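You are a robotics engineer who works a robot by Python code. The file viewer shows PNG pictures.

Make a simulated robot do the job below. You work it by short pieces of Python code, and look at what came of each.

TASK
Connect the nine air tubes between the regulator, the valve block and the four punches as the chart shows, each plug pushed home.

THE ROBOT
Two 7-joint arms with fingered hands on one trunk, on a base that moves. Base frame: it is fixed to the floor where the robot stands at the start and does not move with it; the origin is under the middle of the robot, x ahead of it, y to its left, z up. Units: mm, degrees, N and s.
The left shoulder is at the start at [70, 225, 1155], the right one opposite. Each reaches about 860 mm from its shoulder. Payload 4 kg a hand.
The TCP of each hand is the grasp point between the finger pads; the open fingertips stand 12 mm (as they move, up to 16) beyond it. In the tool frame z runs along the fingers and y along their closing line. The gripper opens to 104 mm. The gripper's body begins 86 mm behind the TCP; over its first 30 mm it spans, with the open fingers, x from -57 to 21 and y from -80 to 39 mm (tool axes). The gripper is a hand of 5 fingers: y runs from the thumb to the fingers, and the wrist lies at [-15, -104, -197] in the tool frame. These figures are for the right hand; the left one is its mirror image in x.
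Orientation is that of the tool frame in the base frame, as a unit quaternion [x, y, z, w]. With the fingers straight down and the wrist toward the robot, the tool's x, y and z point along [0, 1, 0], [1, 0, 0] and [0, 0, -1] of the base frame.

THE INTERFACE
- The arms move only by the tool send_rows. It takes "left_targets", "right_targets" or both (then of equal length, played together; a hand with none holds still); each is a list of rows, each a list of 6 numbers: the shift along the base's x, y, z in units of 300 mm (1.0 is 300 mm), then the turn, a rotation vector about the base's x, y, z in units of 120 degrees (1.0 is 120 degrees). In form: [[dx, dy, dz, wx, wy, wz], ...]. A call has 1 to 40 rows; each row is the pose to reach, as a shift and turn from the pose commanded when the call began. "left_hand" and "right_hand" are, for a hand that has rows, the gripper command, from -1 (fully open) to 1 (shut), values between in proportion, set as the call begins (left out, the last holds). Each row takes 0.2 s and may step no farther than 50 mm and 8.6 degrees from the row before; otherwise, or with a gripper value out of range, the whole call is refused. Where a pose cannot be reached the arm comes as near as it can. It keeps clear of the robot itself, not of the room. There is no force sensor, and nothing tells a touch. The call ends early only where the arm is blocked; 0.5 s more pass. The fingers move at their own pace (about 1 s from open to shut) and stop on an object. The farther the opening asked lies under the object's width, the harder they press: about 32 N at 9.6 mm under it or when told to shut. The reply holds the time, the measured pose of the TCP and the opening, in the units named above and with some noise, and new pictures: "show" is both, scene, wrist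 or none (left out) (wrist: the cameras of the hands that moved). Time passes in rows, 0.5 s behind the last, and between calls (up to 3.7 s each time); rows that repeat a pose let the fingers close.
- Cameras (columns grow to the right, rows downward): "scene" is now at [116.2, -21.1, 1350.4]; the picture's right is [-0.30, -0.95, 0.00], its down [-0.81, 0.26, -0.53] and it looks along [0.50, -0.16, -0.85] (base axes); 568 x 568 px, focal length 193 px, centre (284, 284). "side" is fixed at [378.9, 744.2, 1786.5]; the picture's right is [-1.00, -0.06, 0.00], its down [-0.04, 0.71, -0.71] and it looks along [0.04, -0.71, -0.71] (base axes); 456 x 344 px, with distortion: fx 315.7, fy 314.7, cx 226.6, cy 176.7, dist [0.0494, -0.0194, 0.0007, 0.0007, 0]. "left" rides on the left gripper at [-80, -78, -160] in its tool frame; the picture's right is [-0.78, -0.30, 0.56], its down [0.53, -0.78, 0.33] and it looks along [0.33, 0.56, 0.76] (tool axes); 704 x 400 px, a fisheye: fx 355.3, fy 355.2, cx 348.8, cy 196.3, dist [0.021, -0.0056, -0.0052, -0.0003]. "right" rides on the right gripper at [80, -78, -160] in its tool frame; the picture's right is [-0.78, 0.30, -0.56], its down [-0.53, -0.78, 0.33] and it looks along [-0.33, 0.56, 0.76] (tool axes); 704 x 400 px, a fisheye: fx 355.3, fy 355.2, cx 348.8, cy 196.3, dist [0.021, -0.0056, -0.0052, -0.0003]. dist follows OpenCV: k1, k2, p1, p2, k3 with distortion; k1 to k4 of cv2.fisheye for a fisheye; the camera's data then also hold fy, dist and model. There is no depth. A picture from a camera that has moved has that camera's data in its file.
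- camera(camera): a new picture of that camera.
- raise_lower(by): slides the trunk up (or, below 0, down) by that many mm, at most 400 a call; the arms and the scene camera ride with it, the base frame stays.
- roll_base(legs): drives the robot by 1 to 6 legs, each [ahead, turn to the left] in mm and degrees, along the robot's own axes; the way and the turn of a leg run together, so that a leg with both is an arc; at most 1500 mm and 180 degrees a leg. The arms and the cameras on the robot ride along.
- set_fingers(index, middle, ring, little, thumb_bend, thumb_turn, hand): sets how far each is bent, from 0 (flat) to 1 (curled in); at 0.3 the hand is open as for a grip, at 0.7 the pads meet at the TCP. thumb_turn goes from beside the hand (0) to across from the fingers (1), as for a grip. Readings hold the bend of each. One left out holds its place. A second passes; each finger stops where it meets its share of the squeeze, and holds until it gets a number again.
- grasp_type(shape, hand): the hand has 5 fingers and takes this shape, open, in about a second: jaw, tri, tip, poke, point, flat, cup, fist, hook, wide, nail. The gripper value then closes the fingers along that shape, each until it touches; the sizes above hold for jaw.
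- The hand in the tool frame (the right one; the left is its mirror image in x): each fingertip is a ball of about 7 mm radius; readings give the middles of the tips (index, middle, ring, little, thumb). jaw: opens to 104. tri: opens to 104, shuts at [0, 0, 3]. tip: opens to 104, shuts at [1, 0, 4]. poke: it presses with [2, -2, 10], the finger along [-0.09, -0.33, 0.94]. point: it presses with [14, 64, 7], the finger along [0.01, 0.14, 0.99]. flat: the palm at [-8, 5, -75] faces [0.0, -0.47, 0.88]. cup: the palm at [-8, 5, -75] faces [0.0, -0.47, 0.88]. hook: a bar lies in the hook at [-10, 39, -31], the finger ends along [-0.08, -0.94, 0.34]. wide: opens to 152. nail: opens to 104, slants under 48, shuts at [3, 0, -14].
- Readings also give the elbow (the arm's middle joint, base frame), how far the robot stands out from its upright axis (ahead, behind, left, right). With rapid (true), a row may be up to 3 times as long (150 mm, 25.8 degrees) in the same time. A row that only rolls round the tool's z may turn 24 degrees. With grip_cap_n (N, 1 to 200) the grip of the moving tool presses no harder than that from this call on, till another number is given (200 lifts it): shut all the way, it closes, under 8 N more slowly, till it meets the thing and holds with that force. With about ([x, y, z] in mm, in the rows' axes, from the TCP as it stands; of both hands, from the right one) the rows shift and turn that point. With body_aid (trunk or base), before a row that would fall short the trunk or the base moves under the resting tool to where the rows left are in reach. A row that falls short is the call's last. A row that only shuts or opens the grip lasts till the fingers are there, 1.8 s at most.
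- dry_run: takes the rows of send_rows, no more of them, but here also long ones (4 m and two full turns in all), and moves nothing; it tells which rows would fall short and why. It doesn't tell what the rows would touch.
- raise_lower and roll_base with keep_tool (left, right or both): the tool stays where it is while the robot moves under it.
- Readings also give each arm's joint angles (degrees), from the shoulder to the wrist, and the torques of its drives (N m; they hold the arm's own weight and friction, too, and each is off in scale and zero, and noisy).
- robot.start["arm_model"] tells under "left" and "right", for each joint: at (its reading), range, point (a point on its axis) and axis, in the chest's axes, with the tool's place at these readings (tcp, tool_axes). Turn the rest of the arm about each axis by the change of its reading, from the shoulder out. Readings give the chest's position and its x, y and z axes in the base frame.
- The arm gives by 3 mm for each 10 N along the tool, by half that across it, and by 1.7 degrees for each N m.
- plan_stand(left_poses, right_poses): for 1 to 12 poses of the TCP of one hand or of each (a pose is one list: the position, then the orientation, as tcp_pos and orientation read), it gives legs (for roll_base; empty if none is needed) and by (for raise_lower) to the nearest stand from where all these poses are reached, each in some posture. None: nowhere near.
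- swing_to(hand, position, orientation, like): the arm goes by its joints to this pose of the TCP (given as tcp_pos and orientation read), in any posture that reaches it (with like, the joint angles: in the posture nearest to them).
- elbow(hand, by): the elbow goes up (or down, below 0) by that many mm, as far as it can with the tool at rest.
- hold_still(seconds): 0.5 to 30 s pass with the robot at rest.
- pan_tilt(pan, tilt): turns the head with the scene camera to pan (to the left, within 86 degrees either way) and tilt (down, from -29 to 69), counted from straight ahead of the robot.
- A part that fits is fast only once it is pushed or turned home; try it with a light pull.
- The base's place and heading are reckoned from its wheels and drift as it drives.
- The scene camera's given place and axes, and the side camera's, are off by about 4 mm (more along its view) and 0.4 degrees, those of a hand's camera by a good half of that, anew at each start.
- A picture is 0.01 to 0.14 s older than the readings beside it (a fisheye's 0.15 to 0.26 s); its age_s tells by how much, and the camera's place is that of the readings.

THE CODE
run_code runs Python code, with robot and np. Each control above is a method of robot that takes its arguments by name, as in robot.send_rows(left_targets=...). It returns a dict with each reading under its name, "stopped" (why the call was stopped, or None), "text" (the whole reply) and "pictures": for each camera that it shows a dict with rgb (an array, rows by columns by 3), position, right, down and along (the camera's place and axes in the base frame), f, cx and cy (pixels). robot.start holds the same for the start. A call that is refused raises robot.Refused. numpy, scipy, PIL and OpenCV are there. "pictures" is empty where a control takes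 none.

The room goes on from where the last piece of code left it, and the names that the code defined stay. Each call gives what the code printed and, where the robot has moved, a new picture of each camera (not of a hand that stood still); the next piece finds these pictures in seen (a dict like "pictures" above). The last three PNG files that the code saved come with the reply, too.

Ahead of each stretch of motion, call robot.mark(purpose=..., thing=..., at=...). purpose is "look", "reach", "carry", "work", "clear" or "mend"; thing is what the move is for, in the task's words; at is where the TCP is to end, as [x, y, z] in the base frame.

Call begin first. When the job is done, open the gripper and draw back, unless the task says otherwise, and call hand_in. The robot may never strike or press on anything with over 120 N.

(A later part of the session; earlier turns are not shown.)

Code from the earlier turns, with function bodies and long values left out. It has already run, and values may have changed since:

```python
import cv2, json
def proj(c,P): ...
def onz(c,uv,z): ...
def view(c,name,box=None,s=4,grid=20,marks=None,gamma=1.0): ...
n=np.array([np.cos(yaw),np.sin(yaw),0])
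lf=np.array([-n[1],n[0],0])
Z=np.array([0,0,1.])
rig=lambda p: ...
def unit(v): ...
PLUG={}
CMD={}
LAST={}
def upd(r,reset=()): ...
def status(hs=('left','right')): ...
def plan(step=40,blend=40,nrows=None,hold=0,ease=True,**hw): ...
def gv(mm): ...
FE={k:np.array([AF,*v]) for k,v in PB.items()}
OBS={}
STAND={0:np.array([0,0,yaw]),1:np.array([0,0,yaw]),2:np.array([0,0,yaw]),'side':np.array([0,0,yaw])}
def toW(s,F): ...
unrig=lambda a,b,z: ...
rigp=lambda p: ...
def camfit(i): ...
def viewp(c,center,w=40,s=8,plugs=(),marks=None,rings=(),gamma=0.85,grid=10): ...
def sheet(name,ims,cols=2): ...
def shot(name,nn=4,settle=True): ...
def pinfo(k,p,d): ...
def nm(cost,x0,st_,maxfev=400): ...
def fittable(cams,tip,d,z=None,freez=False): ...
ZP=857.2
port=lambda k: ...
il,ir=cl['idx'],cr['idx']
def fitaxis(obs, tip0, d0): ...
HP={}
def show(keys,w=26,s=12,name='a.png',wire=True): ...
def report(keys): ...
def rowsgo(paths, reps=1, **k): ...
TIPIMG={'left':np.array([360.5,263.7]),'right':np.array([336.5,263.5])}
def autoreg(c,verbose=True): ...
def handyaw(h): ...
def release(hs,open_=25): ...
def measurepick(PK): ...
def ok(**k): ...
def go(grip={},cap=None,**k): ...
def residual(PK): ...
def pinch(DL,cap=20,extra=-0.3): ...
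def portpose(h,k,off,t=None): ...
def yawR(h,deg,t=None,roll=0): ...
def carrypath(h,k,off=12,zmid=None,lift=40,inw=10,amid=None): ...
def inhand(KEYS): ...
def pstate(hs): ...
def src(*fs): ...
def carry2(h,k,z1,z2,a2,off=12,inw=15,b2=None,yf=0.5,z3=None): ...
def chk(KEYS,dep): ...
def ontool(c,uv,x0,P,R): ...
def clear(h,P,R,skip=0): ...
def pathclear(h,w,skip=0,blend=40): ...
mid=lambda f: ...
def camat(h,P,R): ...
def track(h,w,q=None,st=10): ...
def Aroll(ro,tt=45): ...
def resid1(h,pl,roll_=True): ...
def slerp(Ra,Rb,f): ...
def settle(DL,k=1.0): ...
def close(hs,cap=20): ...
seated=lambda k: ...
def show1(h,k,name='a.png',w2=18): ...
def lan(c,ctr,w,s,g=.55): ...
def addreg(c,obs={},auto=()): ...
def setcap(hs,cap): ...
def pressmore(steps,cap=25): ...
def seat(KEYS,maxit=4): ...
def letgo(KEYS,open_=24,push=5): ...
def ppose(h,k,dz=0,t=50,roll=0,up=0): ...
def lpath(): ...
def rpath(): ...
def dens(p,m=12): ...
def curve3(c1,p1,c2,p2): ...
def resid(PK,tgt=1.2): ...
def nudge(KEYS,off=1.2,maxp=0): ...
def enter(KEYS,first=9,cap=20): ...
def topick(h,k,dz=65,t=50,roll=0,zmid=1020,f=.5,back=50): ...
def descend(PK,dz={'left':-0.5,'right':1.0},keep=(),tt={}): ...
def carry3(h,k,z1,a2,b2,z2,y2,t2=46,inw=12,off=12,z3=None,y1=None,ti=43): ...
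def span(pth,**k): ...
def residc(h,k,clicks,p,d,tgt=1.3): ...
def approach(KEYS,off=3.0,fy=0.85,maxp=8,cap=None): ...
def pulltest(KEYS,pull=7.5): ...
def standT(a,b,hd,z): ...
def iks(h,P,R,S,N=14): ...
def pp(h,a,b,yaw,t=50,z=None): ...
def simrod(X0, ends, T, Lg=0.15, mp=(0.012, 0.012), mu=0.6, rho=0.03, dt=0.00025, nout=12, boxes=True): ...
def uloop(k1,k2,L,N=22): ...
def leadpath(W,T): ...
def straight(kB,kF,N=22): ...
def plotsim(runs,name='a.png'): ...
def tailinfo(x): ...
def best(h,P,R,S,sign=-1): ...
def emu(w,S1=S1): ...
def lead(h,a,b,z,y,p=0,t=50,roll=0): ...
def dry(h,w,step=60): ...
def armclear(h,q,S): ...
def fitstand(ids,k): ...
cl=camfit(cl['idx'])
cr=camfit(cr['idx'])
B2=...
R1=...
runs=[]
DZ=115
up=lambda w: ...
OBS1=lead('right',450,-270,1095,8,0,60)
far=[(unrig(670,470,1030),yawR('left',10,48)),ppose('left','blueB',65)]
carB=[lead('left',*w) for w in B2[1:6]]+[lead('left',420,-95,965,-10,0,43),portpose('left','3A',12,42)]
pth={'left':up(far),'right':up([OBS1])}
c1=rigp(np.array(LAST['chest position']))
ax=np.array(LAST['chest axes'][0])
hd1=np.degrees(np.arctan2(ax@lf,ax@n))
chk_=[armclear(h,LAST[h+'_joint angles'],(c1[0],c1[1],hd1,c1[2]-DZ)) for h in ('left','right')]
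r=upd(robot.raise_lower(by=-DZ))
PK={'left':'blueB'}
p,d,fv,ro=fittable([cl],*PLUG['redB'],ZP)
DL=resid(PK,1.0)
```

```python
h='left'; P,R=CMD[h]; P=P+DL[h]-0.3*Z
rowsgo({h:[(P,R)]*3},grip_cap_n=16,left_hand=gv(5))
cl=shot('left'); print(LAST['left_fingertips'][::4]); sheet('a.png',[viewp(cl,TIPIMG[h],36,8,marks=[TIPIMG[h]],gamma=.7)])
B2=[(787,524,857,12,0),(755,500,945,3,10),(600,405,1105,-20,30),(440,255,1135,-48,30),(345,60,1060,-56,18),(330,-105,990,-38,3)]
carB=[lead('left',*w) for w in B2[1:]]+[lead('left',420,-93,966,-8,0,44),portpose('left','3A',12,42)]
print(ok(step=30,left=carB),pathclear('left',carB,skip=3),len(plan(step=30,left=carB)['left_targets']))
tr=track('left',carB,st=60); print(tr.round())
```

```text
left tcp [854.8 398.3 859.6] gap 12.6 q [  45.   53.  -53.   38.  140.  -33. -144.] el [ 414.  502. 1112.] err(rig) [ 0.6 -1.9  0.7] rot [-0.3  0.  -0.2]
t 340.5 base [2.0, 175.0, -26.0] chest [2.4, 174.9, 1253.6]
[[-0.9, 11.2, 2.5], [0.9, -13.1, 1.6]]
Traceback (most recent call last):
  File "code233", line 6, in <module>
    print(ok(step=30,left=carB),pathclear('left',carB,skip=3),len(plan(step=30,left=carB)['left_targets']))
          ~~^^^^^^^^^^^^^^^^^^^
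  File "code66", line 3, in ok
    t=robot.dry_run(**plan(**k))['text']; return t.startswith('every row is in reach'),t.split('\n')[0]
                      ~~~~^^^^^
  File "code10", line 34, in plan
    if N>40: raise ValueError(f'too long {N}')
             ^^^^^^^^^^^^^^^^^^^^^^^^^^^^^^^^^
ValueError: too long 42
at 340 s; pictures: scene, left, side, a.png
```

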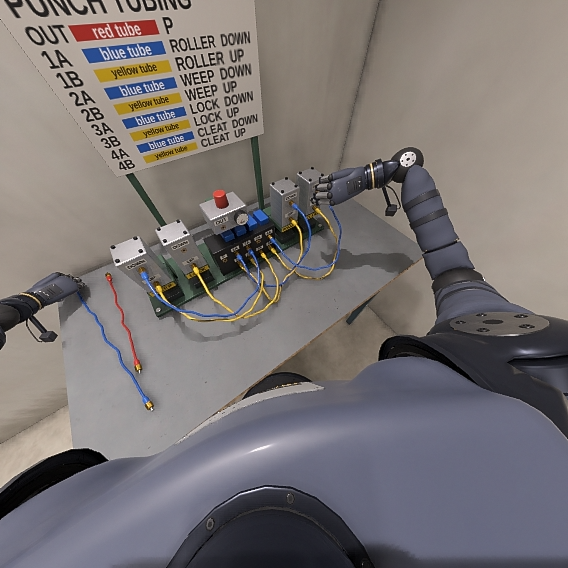

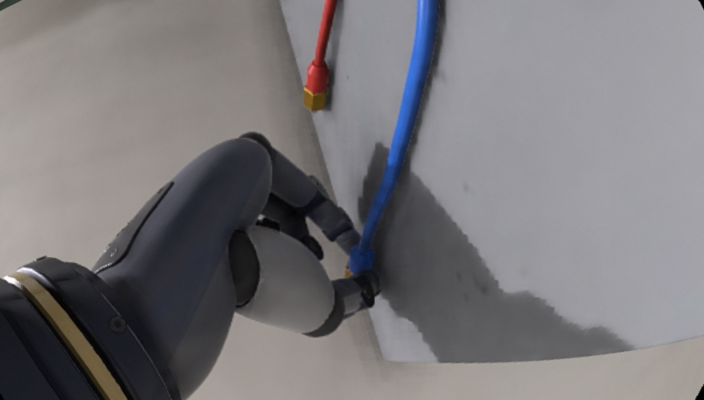

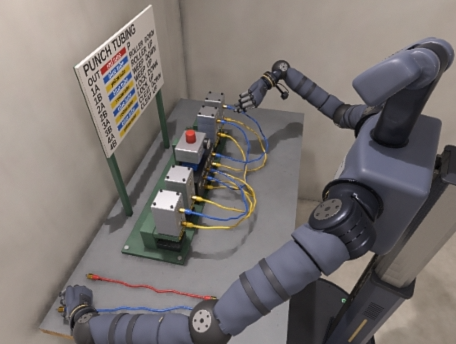

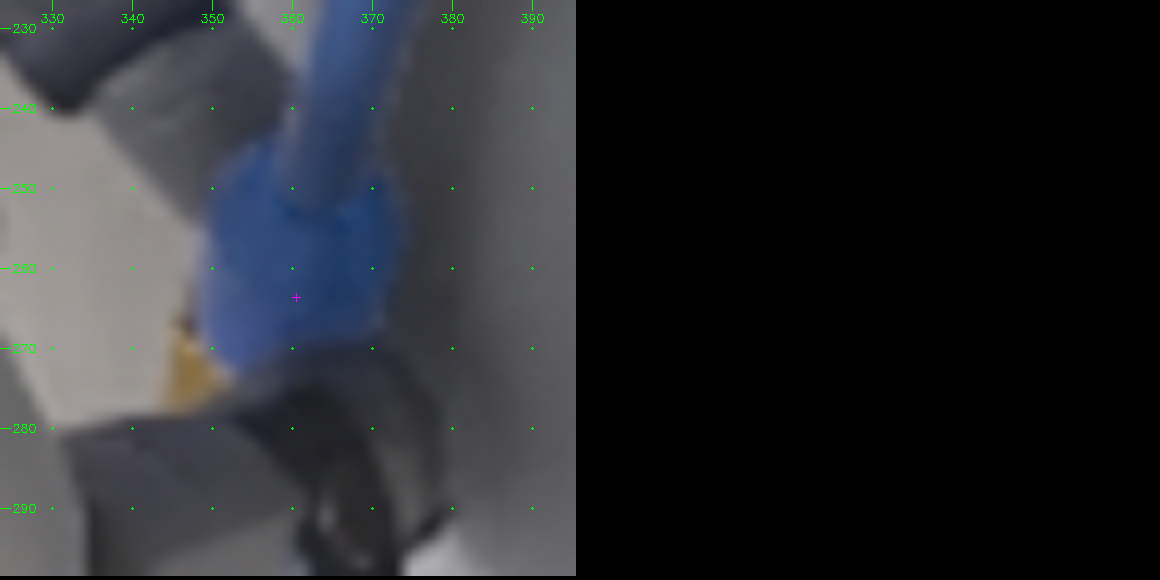

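```python
print(ok(nrows=40,left=carB),pathclear('left',carB,skip=3))
c1=rigp(np.array(LAST['chest position'])); S3=(c1[0],c1[1],hd1,c1[2])
tr=track('left',carB,st=80)
for t_ in tr: print(t_.round(),armclear('left',t_[:7],S3))
view(cr,'a.png',(190,50,330,170),8,grid=10,marks=proj(cr,[port('3A'),port('3A')-12*n,port('3A')-45*n]))
```

```text
(True, 'every row is in reach') ((15.0, 'table', (0, -32, -25)), 0.0)
[  41.   50.  -38.   38.  125.  -37. -139.    0.   33.] ((71, 'table', 3), (-0.9, 'table', (0, -20, 3)), array([ 334.,  554., 1096.]))
[  26.   59.  -24.   62.  120.  -35. -136.    0.   36.] ((126, 'table', 3), (71.5, 'table', (0, -20, 3)), array([ 283.,  605., 1100.]))
[   8.   60.   -3.   80.  118.  -37. -137.    0.   35.] ((168, 'table', 3), (108.0, 'table', (80, -78, -160)), array([ 236.,  629., 1094.]))
[  -5.   56.   16.   94.  114.  -44. -137.    0.   35.] ((170, 'table', 1), (116.2, 'WEEP', (3, 47, -30)), array([ 196.,  631., 1072.]))
[  -9.   48.   28.  106.  111.  -54. -136.    0.   36.] ((137, 'table', 1), (84.8, 'WEEP', (3, 47, -30)), array([ 171.,  614., 1041.]))
[  -9.   42.   32.  115.  110.  -63. -134.    0.   29.] ((109, 'table', 1), (49.8, 'WEEP', (3, 47, -30)), array([ 161.,  593., 1017.]))
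[  -8.   38.   31.  124.  111.  -70. -130.    0.   20.] ((92, 'table', 1), (38.2, 'WEEP', (0, 20, 3)), array([ 158.,  575., 1000.]))
[  -6.   36.   25.  131.  110.  -72. -126.    0.   13.] ((82, 'table', 1), (63.4, 'WEEP', (0, -20, 3)), array([162., 561., 990.]))
[  -3.   35.   11.  138.   99.  -67. -119.    0.    6.] ((77, 'table', 1), (92.0, 'WEEP', (0, -20, 3)), array([172., 551., 985.]))
[   3.   34.   -9.  140.   84.  -62. -109.    0.    4.] ((72, 'table', 1), (123.2, 'LOCK', (0, -20, 3)), array([199., 532., 980.]))
[ 12.  28. -28. 138.  65. -60. -96.   0.   6.] ((59, 'table', 1), (151.8, 'reg', (0, -20, 3)), array([228., 485., 967.]))
[ 16.  15. -42. 131.  40. -64. -80.   0.  13.] ((41, 'table', 1), (148.5, 'gauge', (0, -20, 3)), array([232., 404., 949.]))
[ 20.   3. -51. 120.  23. -66. -66.   0.  24.] ((39, 'table', 1), (135.7, 'table', (0, -20, 3)), array([229., 333., 947.]))
[ 22.  -1. -51. 114.  12. -68. -54.   0.  22.] ((44, 'table', 1), (121.4, 'table', (0, -20, 3)), array([231., 310., 952.]))
[ 25.  -3. -51. 108.   3. -71. -41.   0.  20.] ((53, 'table', 1), (95.1, 'valve', (0, -20, 3)), array([243., 292., 961.]))
at 340 s; pictures: scene, side, a.png
```

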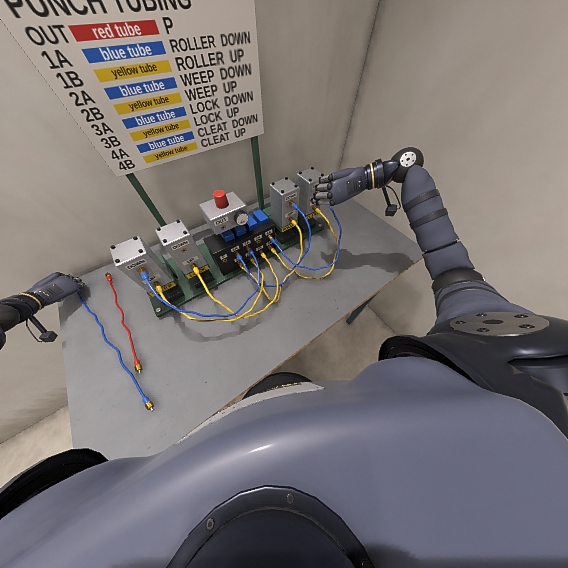

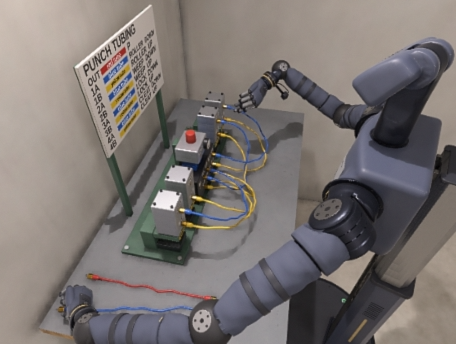

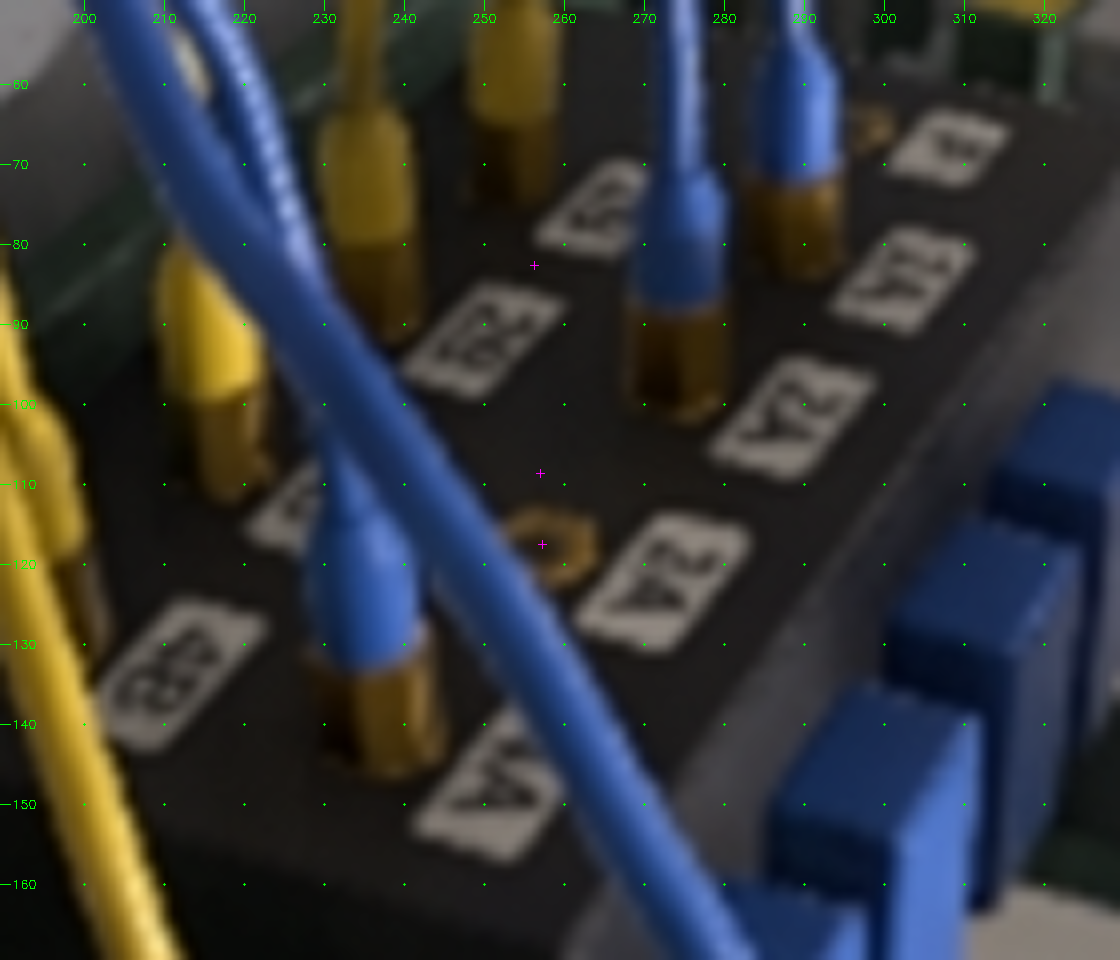

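```python
robot.mark(purpose='carry',thing='blue tube to 3A',at=carB[-1][0].round().tolist())
go(step=27,left=carB[:4])
print(LAST['left_fingertips'][::4]); cl=shot('left'); sheet('a.png',[viewp(cl,TIPIMG[h],44,8,marks=[TIPIMG[h]],gamma=.7)])
print(armclear('left',LAST['left_joint angles'],S3))
```

```text
left tcp [ 347.9    5.9 1060.6] gap 11.0 q [ 27.  48. -46. 139.  70. -38. -90.] el [ 370.  509. 1057.] err(rig) [-0.7 -3.7 -0.6] rot [0.1 0.2 0.1]
t 348.0 base [2.0, 175.0, -26.0] chest [0.8, 176.2, 1254.1]
[[-0.4, 10.6, 4.1], [-2.6, -12.4, 2.1]]
((146, 'table', 1), (153.9, 'LOCK', (0, -32, -25)), array([ 293.,  558., 1054.]))
at 348 s; pictures: scene, left, side, a.png
```

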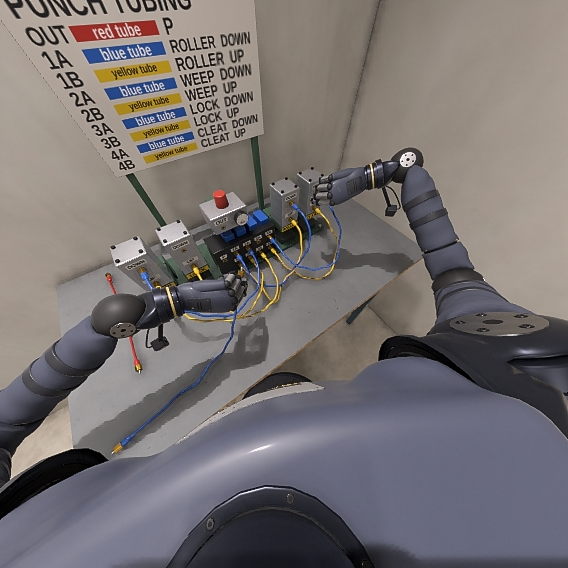

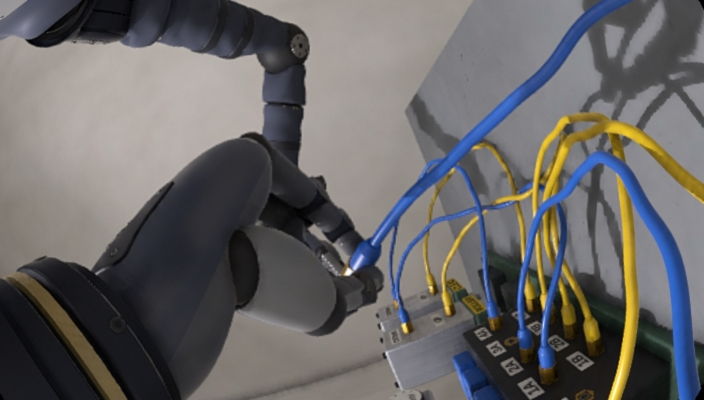

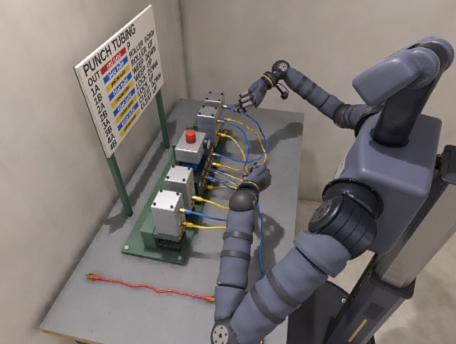

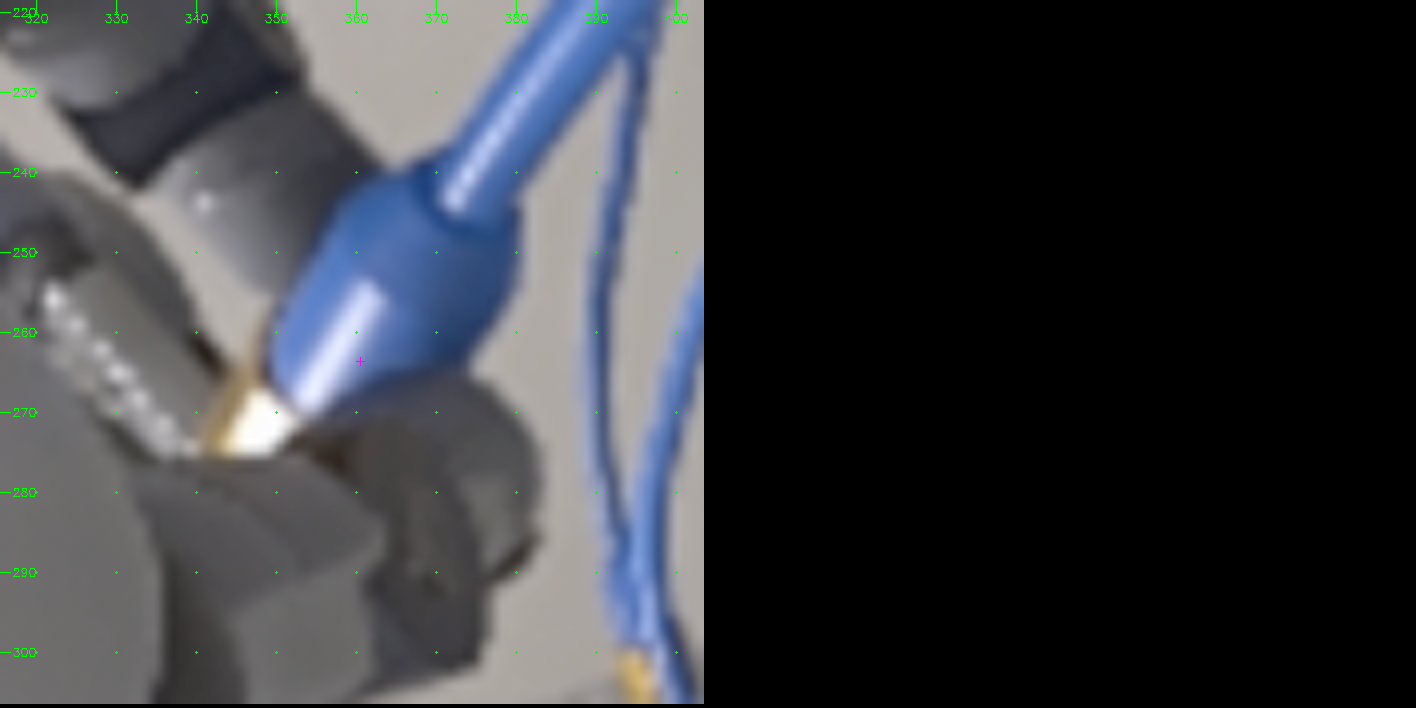

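```python
cs=shot('scene'); view(cs,'a.png',(90,290,260,470),6,grid=10)
print([rigp(onz(cs,uv,ZP)[0]).round() for uv in ((112,454),(131,436),(160,411))])
tip=rigp(onz(cs,(112,454),ZP)[0]); rear=rigp(onz(cs,(131,436),ZP)[0]); d_=unit(tip-rear); rear=tip-45*d_
E0=leadpath([(345,60,1060,-56,30),(345,59,1060,-56,30)],1)(0)[0]
X0=np.vstack([E0[0],np.linspace(E0[1],rear,22),tip]); simrod.L=491
E={0:E0,-1:(tip,rear)}; o,M=simrod(X0,lambda t:E,1.0,Lg=.135,nout=1); Xb=o[-1]
runs=[]
for W in ([(345,60,1060,-56,30),(330,-105,990,-38,15),(420,-93,966,-8,6),(476,-89,950,0,0)],[(345,60,1060,-56,30),(350,-60,1000,-35,15),(425,-89,968,-8,6),(476,-89,950,0,0)]):
    for mp in (.004,.012):
        o,M=simrod(Xb,leadpath(W,3),3.4,Lg=.135,mp=(mp,mp),nout=8); runs.append(o); print(tailinfo(o[-1]))
plotsim(runs,'b.png')
```

```text
[array([221., 505., 857.]), array([231., 461., 857.]), array([241., 388., 857.])]
([234.0, 338.0, 858.0], 101, 1)
([237.0, 353.0, 857.0], 105, 0)
([234.0, 340.0, 858.0], 101, 1)
([239.0, 354.0, 857.0], 105, 0)
at 348 s; pictures: a.png, b.png
```

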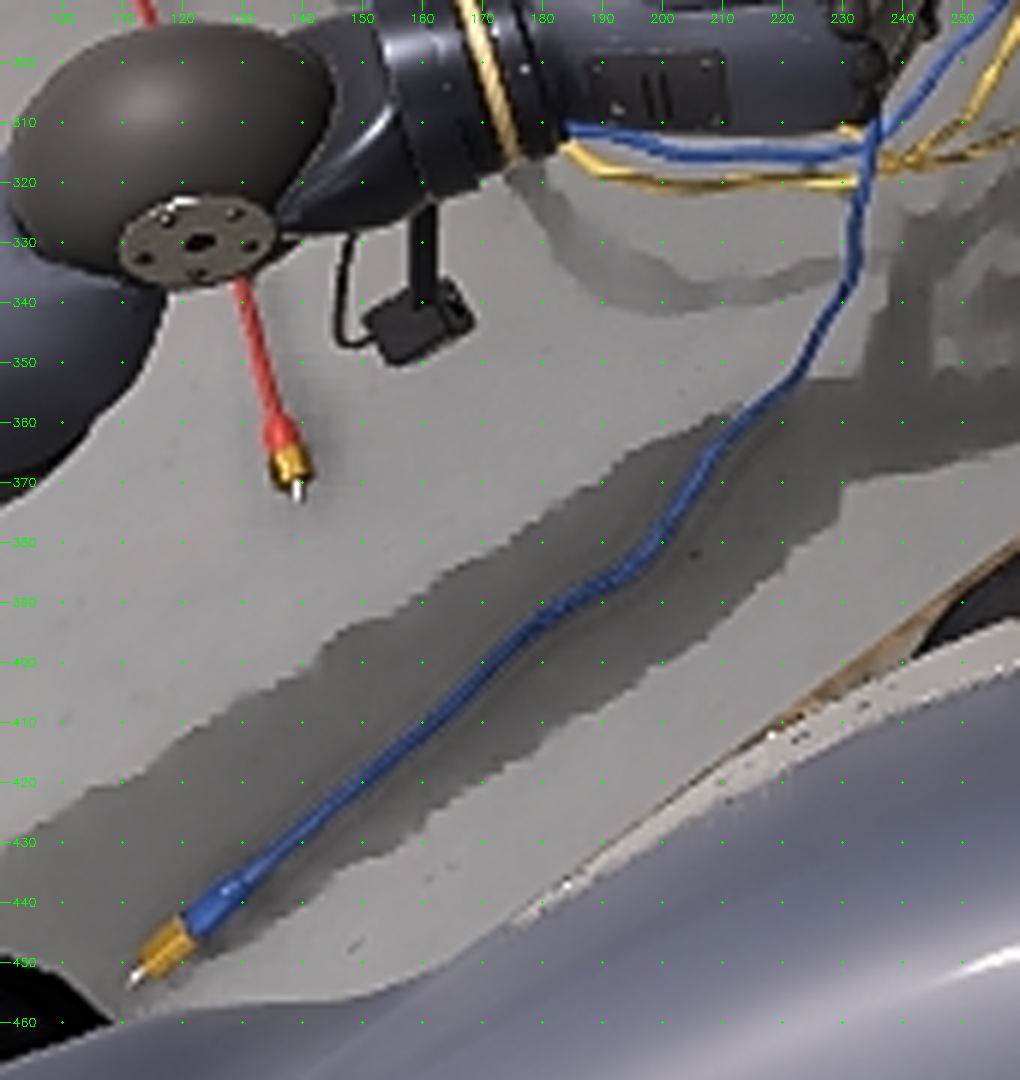

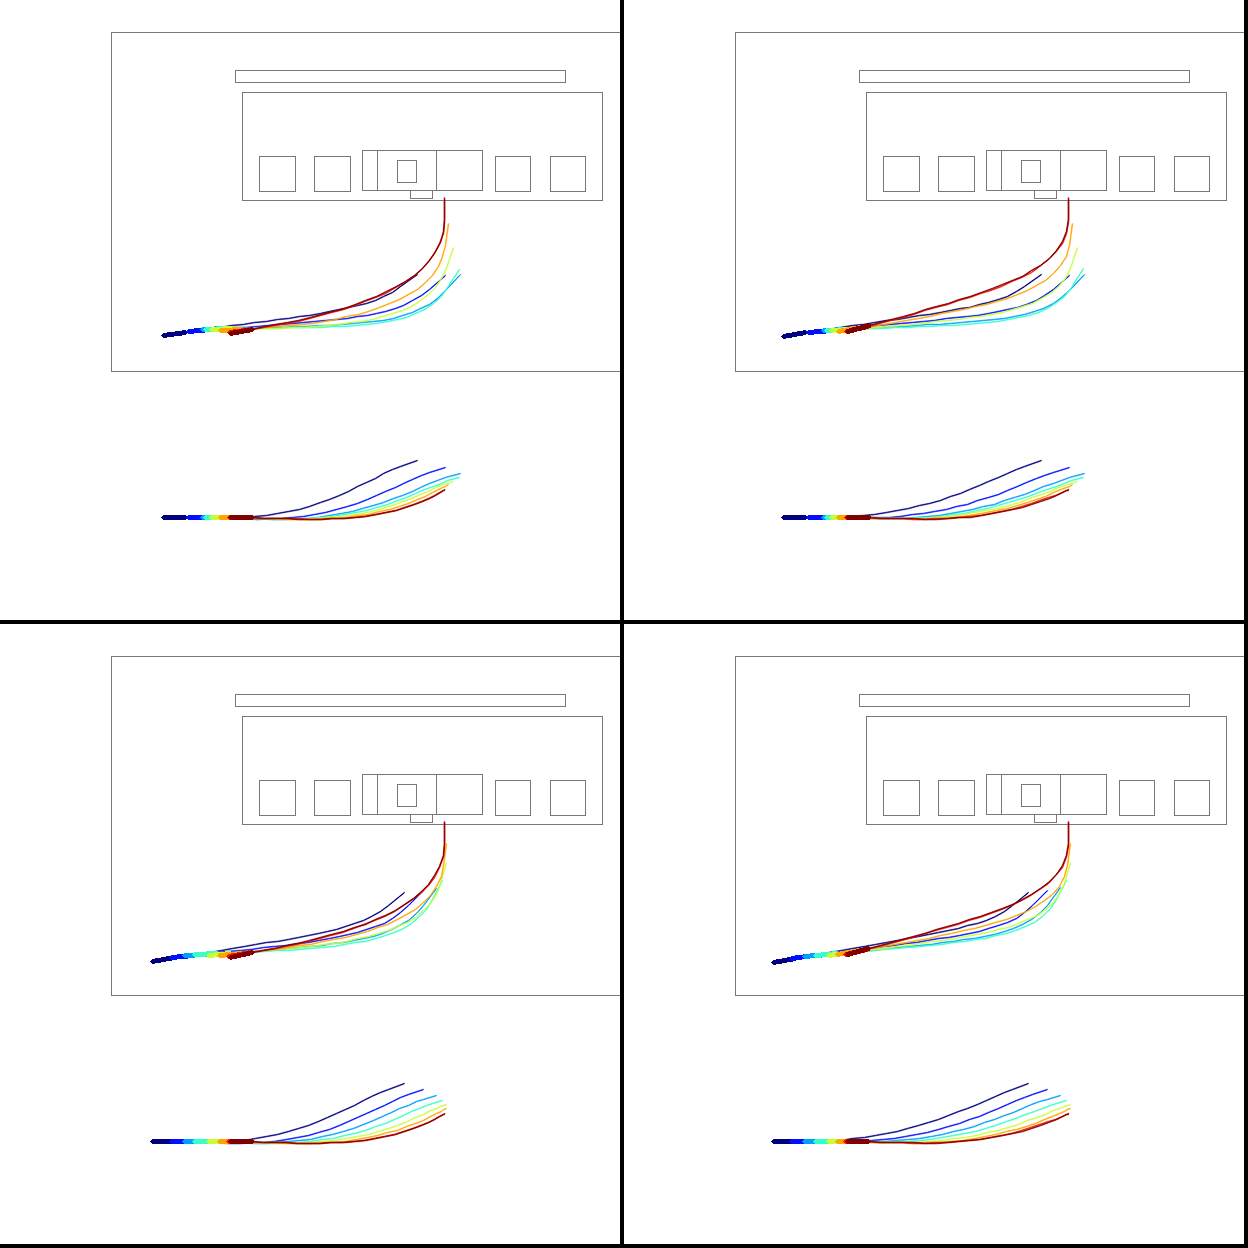

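```python
KEYS={'left':'3A'}
w=[lead('left',350,-60,1003,-35,3,50),lead('left',425,-89,970,-7,0,42),portpose('left','3A',12,39)]
print(ok(step=24,left=w+[portpose('left','3A',-25,34)]),pathclear('left',w))
go(step=24,left=w)
inhand(KEYS); print(LAST['left_fingertips'][::4]); print(armclear('left',LAST['left_joint angles'],S3))
```

```text
(True, 'every row is in reach') ((36.7, 'valve', (0, -20, 3)), 0.98)
left tcp [ 455.9 -162.5  950. ] gap 10.6 q [ 34.  -2. -51.  96.   6. -71. -28.] el [329. 239. 988.] err(rig) [-0.6 -2.4  0.3] rot [ 0.3 -0.   0.1]
t 352.1 base [2.0, 175.0, -26.0] chest [1.0, 176.0, 1252.4]
288 left no ports
289 right [ 0.1  -0.39 -0.11 -0.15 -0.03  0.  ] {'OUT': [0.0, -0.1]}
left 3A tip-port [-11.4  -1.7  -3.9] yaw -0.0 pitch -3.0 pinch-axis [-29.4  -1.7  -3. ]
[[-0.8, 10.2, 4.5], [0.8, -12.7, 1.7]]
((66, 'gauge', 3), (35.9, 'valve', (0, 20, 3)), array([290., 286., 989.]))
at 352 s; pictures: scene, left, side, a.png
```

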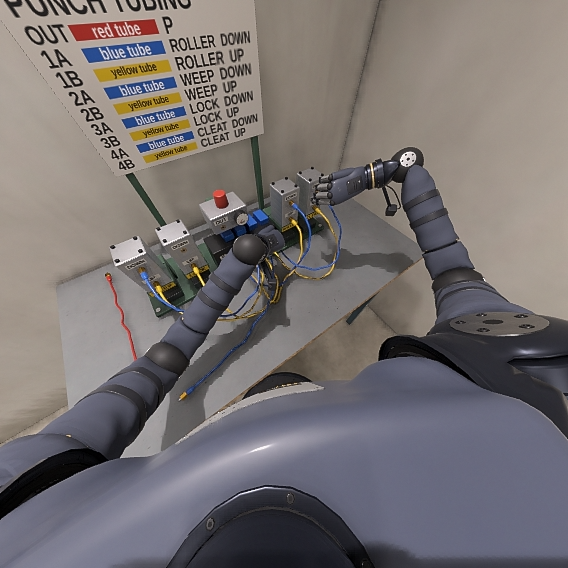

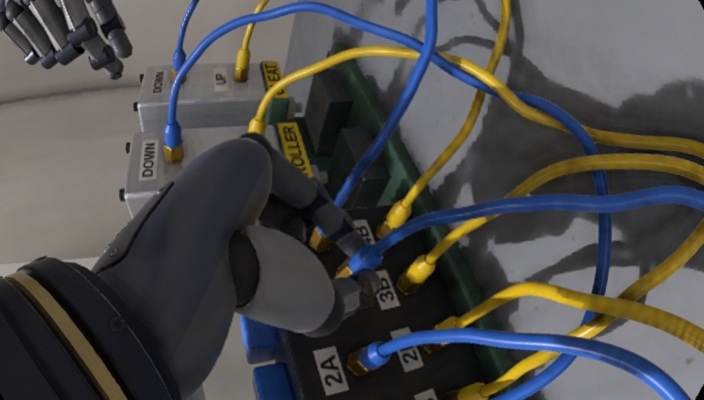

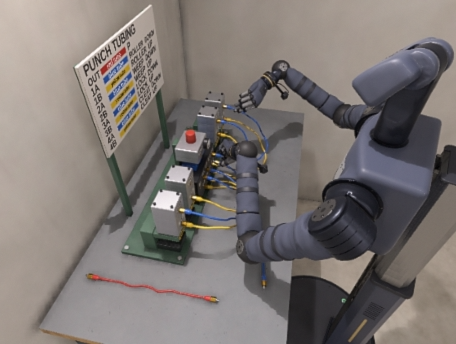

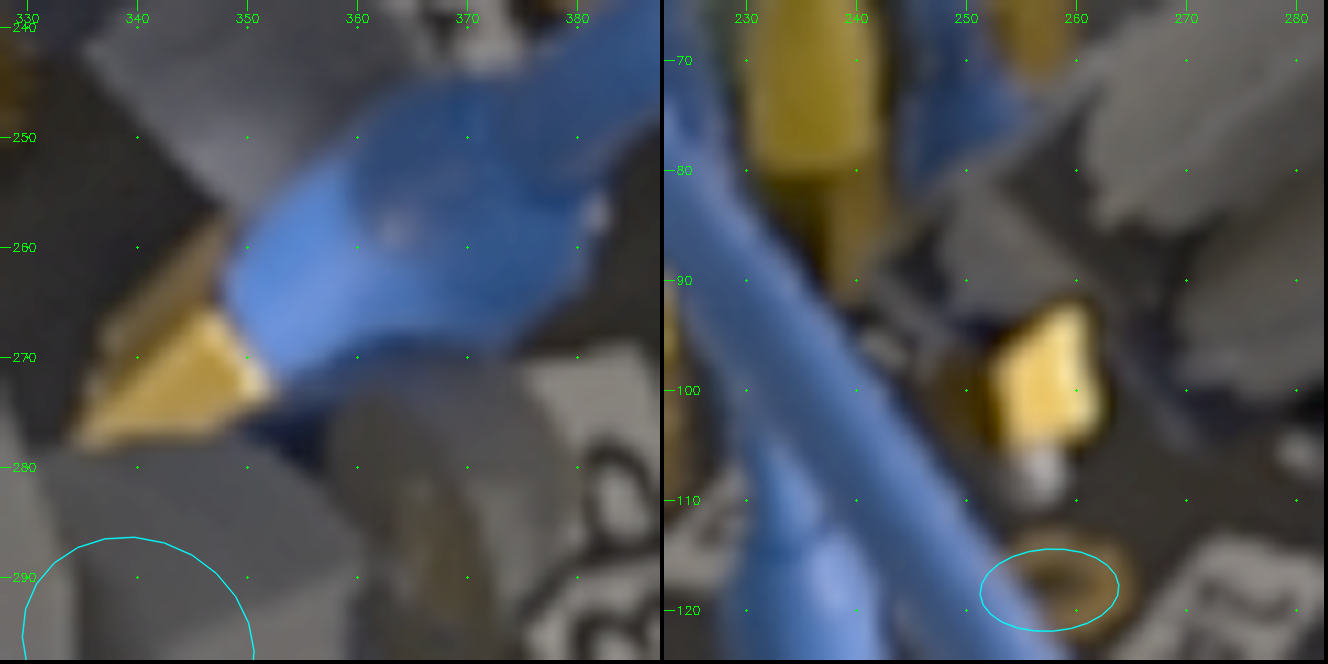

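```python
def ortho(c,b0,z0,w=30,s=8,a=519.5,st=None):
    g=np.arange(-w*s,w*s)/s; B,Zz=np.meshgrid(b0-g,z0-g); F=np.c_[np.full(B.size,a),B.ravel(),Zz.ravel()]
    uv=proj(c,toW(STAND[c['st'] if st is None else st],F)).astype(np.float32).reshape(B.shape+(2,))
    im=cv2.remap(c['rgb'].astype(np.float32),uv[...,0],uv[...,1],cv2.INTER_CUBIC); im=np.ascontiguousarray((255*(np.clip(im,0,255)/255)**.6).astype(np.uint8))
    for u in range(-w,w+1,10):
        for v in range(-w,w+1,10): cv2.drawMarker(im,((w+u)*s,(w+v)*s),(0,255,0) if (u or v) else (255,0,255),cv2.MARKER_CROSS,7,1)
    return im
ims=[ortho(camfit(235),FE['3A'][1],FE['3A'][2]+10),ortho(camfit(237),FE['3A'][1],FE['3A'][2]+10),ortho(camfit(264),FE['3A'][1],FE['3A'][2]+10),ortho(cl,FE['2A'][1],FE['2A'][2]+10),ortho(cl,FE['3B'][1],FE['3B'][2]+10),ortho(camfit(235),FE['3B'][1],FE['3B'][2]+10)]
sheet('a.png',ims,3)
```

```text
at 352 s; pictures: a.png
```

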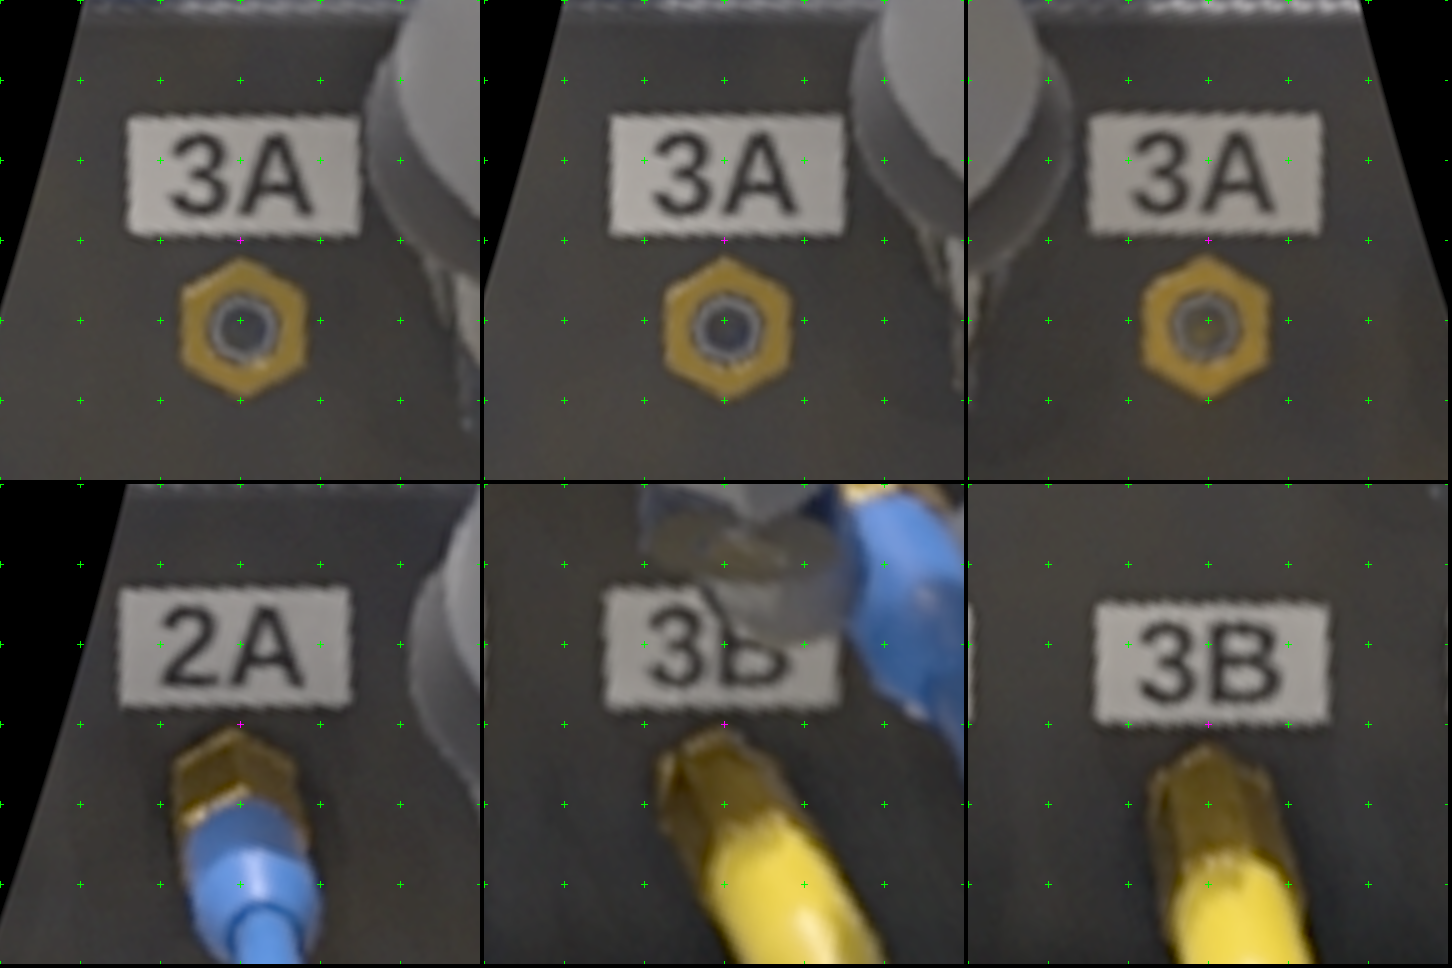

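```python
LW={}
for k in ['P']+[f'{i}{s}' for i in range(1,5) for s in 'AB']: FE[k+'_l']=FE[k]+[0,0,19.0]; LW[k+'_l']=(14.5,7.4)
def findlabel(c,key,rng_=4):
    F0=FE[key]; hw,hh=LW[key]; G=cv2.GaussianBlur(c['rgb'].astype(np.float32).mean(-1),(0,0),.5); G=np.log(G+10)
    tb=np.linspace(-hw+1.5,hw-1.5,14); tz=np.linspace(-hh+1.5,hh-1.5,7)
    def ring(e): return np.r_[np.c_[tb,np.full(14,hh+e)],np.c_[tb,np.full(14,-hh-e)],np.c_[np.full(7,hw+e),tz],np.c_[np.full(7,-hw-e),tz]]
    def val(x,e):
        q=proj(c,toW(STAND[c['st']],F0+np.c_[np.zeros(42),ring(e)+x])).astype(np.float32); return cv2.remap(G,q[:,:1],q[:,1:],cv2.INTER_CUBIC)[:,0]
    sc=lambda x:-np.mean(np.clip(val(x,-.8)-val(x,.8),-.3,1.5))
    g=np.arange(-rng_,rng_+.1,1); x0=min(((u,v) for u in g for v in g),key=lambda x:sc(np.array(x))); o=nm(sc,np.array(x0,float),.6,120)
    return proj(c,toW(STAND[c['st']],F0+np.r_[0,o.x]))[0],o.x,-o.fun
def lblreg(c,keys,obs={},clearobs=False):
    if clearobs: OBS[c['idx']]={}
    ob=dict(obs)
    for k in keys:
        uv,x,s=findlabel(c,k+'_l'); print(' ',k,x.round(1),round(s,2),end=';'); ob[k+'_l']=uv
    return addreg(c,ob)
print([findlabel(camfit(i),'3A_l')[1].round(2) for i in (235,237,264)],findlabel(camfit(235),'3B_l')[1].round(2))
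cl=lblreg(cl,['2A','3B']); cr=lblreg(cr,['3A','2A'],{'3A':(258.4,117.6)})
HP['left']=fitaxis([(cl,45,(376.5,250),.7),(cl,24.7,(358,265.3),.7),(cr,0,(256.3,109),.6),(cr,8.5,(254.7,102),.6),(cr,45,(248.5,69),2)],*HP['left'])
report(KEYS); show(KEYS)
```

```text
[array([ 0.01, -0.2 ]), array([ 0.01, -0.04]), array([-0.02, -0.08])] [-0.06 -0.15]
  2A [1.1 1.1] 1.19;  3B [1.  1.6] 0.8;288 left [ 0.39 -0.83  0.18 -0.1  -0.15 -0.05] {'2A_l': [-0.1, -0.1], '3B_l': [0.2, 0.1]}
  3A [ 0.8 -0.2] 0.49;  2A [-0.9  5.8] 0.07;289 right [-0.06  0.01 -0.84 -0.16 -0.    0.09] {'OUT': [0.4, -0.1], '3A': [-0.2, 0.2], '3A_l': [0.5, 0.2], '2A_l': [-3.7, -1.7]}
res [-0.1 -0.1  0.9 -0.3 -0.2  0.5  1.   0.2  1.5  0.3]
left 3A tip-port [-15.4  -5.6   1. ] yaw -6.7 pitch 9.2 pinch-axis [-33.   -3.5  -1.9]
at 352 s; pictures: a.png
```

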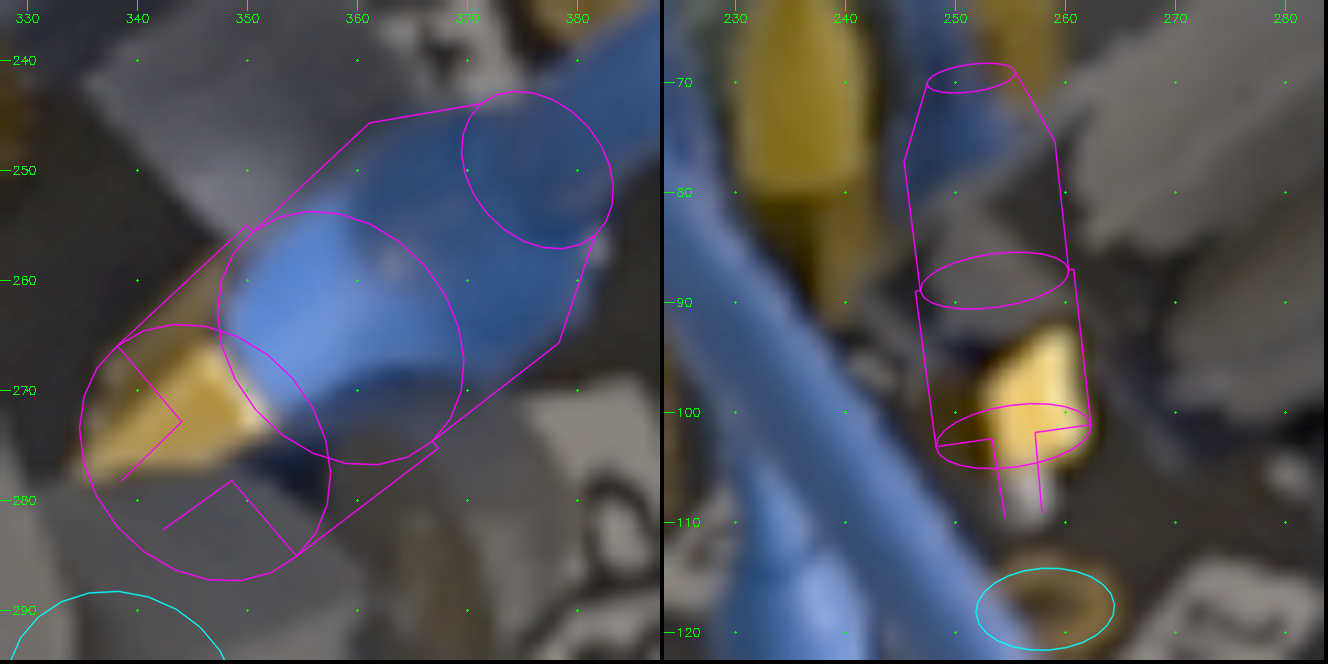

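```python
def lblreg(c,keys,obs={},clearobs=False):
    if clearobs: OBS[c['idx']]={}
    ob=dict(obs)
    for k in keys:
        uv,x,s=findlabel(c,k+'_l'); print(' ',k,x.round(1),round(s,2),end=';')
        if s>0.3: ob[k+'_l']=uv
    return addreg(c,ob) if ob or OBS.get(c['idx']) else c
LBL={'left':['2A','3B'],'right':['3A']}
def both():
    global cl,cr,il,ir
    cl=shot('left'); cr=shot('right'); il,ir=cl['idx'],cr['idx']; cl=autoreg(cl,False); cr=autoreg(cr,False); cl=lblreg(cl,LBL['left']); cr=lblreg(cr,LBL['right']); return {'left':cl,'right':cr}
robot.mark(purpose='work',thing='blue plug into 3A',at=portpose('left','3A',-8.5,34)[0].round().tolist())
approach(KEYS,off=3.5,maxp=6,cap=18)
```

```text
left tcp [ 467.9 -159.4  951.6] gap 10.9 q [ 39.  -1. -52.  93.  10. -74. -19.] el [ 349.  234. 1005.] err(rig) [-0.7 -0.4 -0.1] rot [0.4 0.1 0.3]
t 353.6 base [2.0, 175.0, -26.0] chest [2.0, 175.0, 1255.0]
290 left no ports
291 right no ports
  2A [ 1.2 -0.9] 1.06;  3B [ 1.3 -1.3] 0.57;290 left [-0.71 -0.56  0.31 -0.1   0.16  0.01] {'2A_l': [0.1, -0.0], '3B_l': [-0.1, -0.0]}
  3A [-1.8  0.6] 0.37;291 right [ 0.08 -0.36 -0.06 -0.1  -0.02 -0.02] {'3A_l': [0.0, -0.0]}
left 3A tip-port [-3.5  0.   0. ] yaw -0.9 pitch 3.2 pinch-axis [-21.5   0.3  -1. ]
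at 354 s; pictures: scene, left, side, a.png
```

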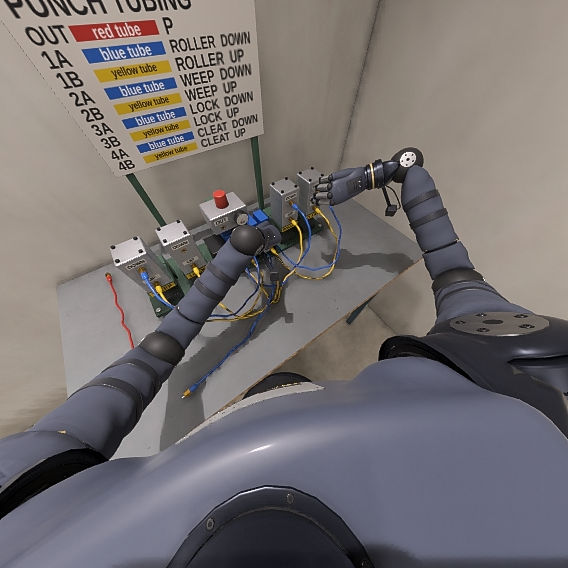

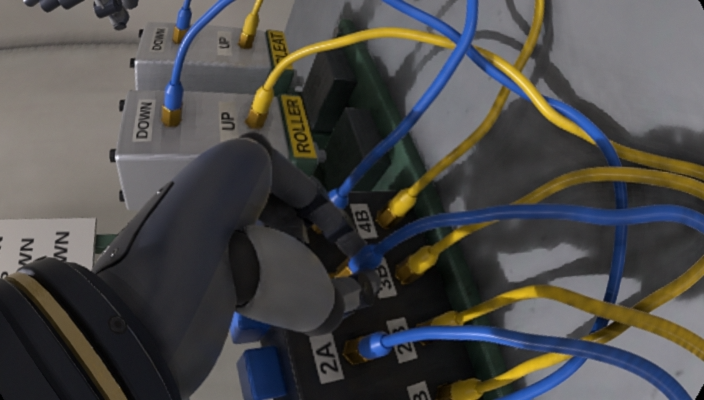

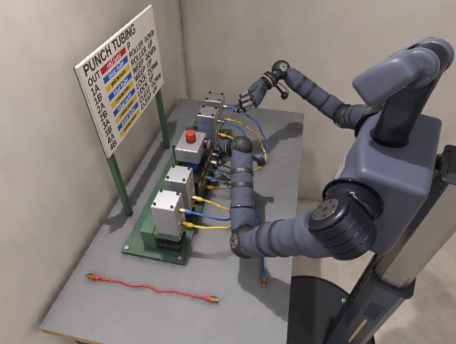

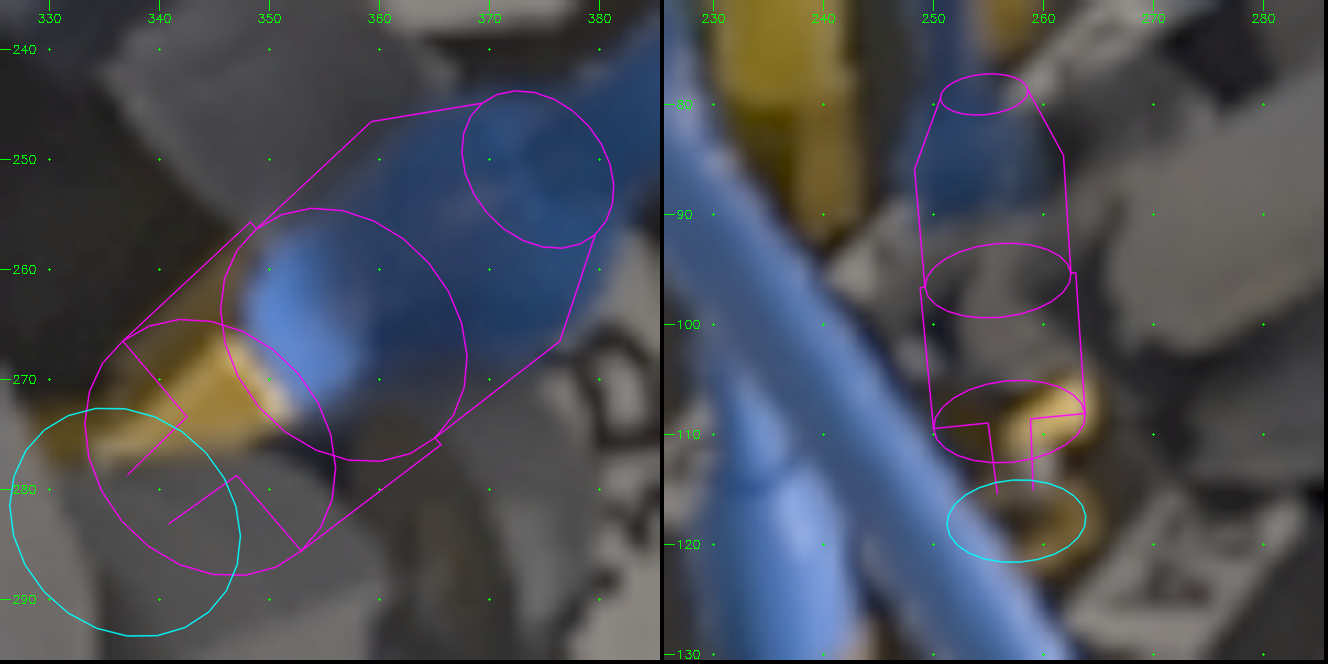

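```python
OBS[cr['idx']]={}; cr=addreg(cr,{'3A':(258.6,118.1)})
HP['left']=fitaxis([(cl,45,(377,250.5),.7),(cl,24.7,(357.8,265.3),.7),(cr,0,(259.2,115.3),.6),(cr,8.5,(257.9,108.4),.6),(cr,45,(253,78.5),1.2)],*HP['left'])
report(KEYS); show(KEYS); sheet('b.png',[viewp(cr,port('3A')-10*n,20,16,gamma=.55)],1)
```

```text
291 right [-0.28 -0.42 -0.16 -0.13  0.09 -0.01] {'3A': [-0.0, -0.1]}
res [ 0.3 -0.3  0.2  0.2 -0.3 -0.   0.4  0.5  1.1  0.2]
left 3A tip-port [-4.   0.   0.7] yaw -0.9 pitch 6.1 pinch-axis [-21.9   0.3  -1.2]
at 354 s; pictures: a.png, b.png
```

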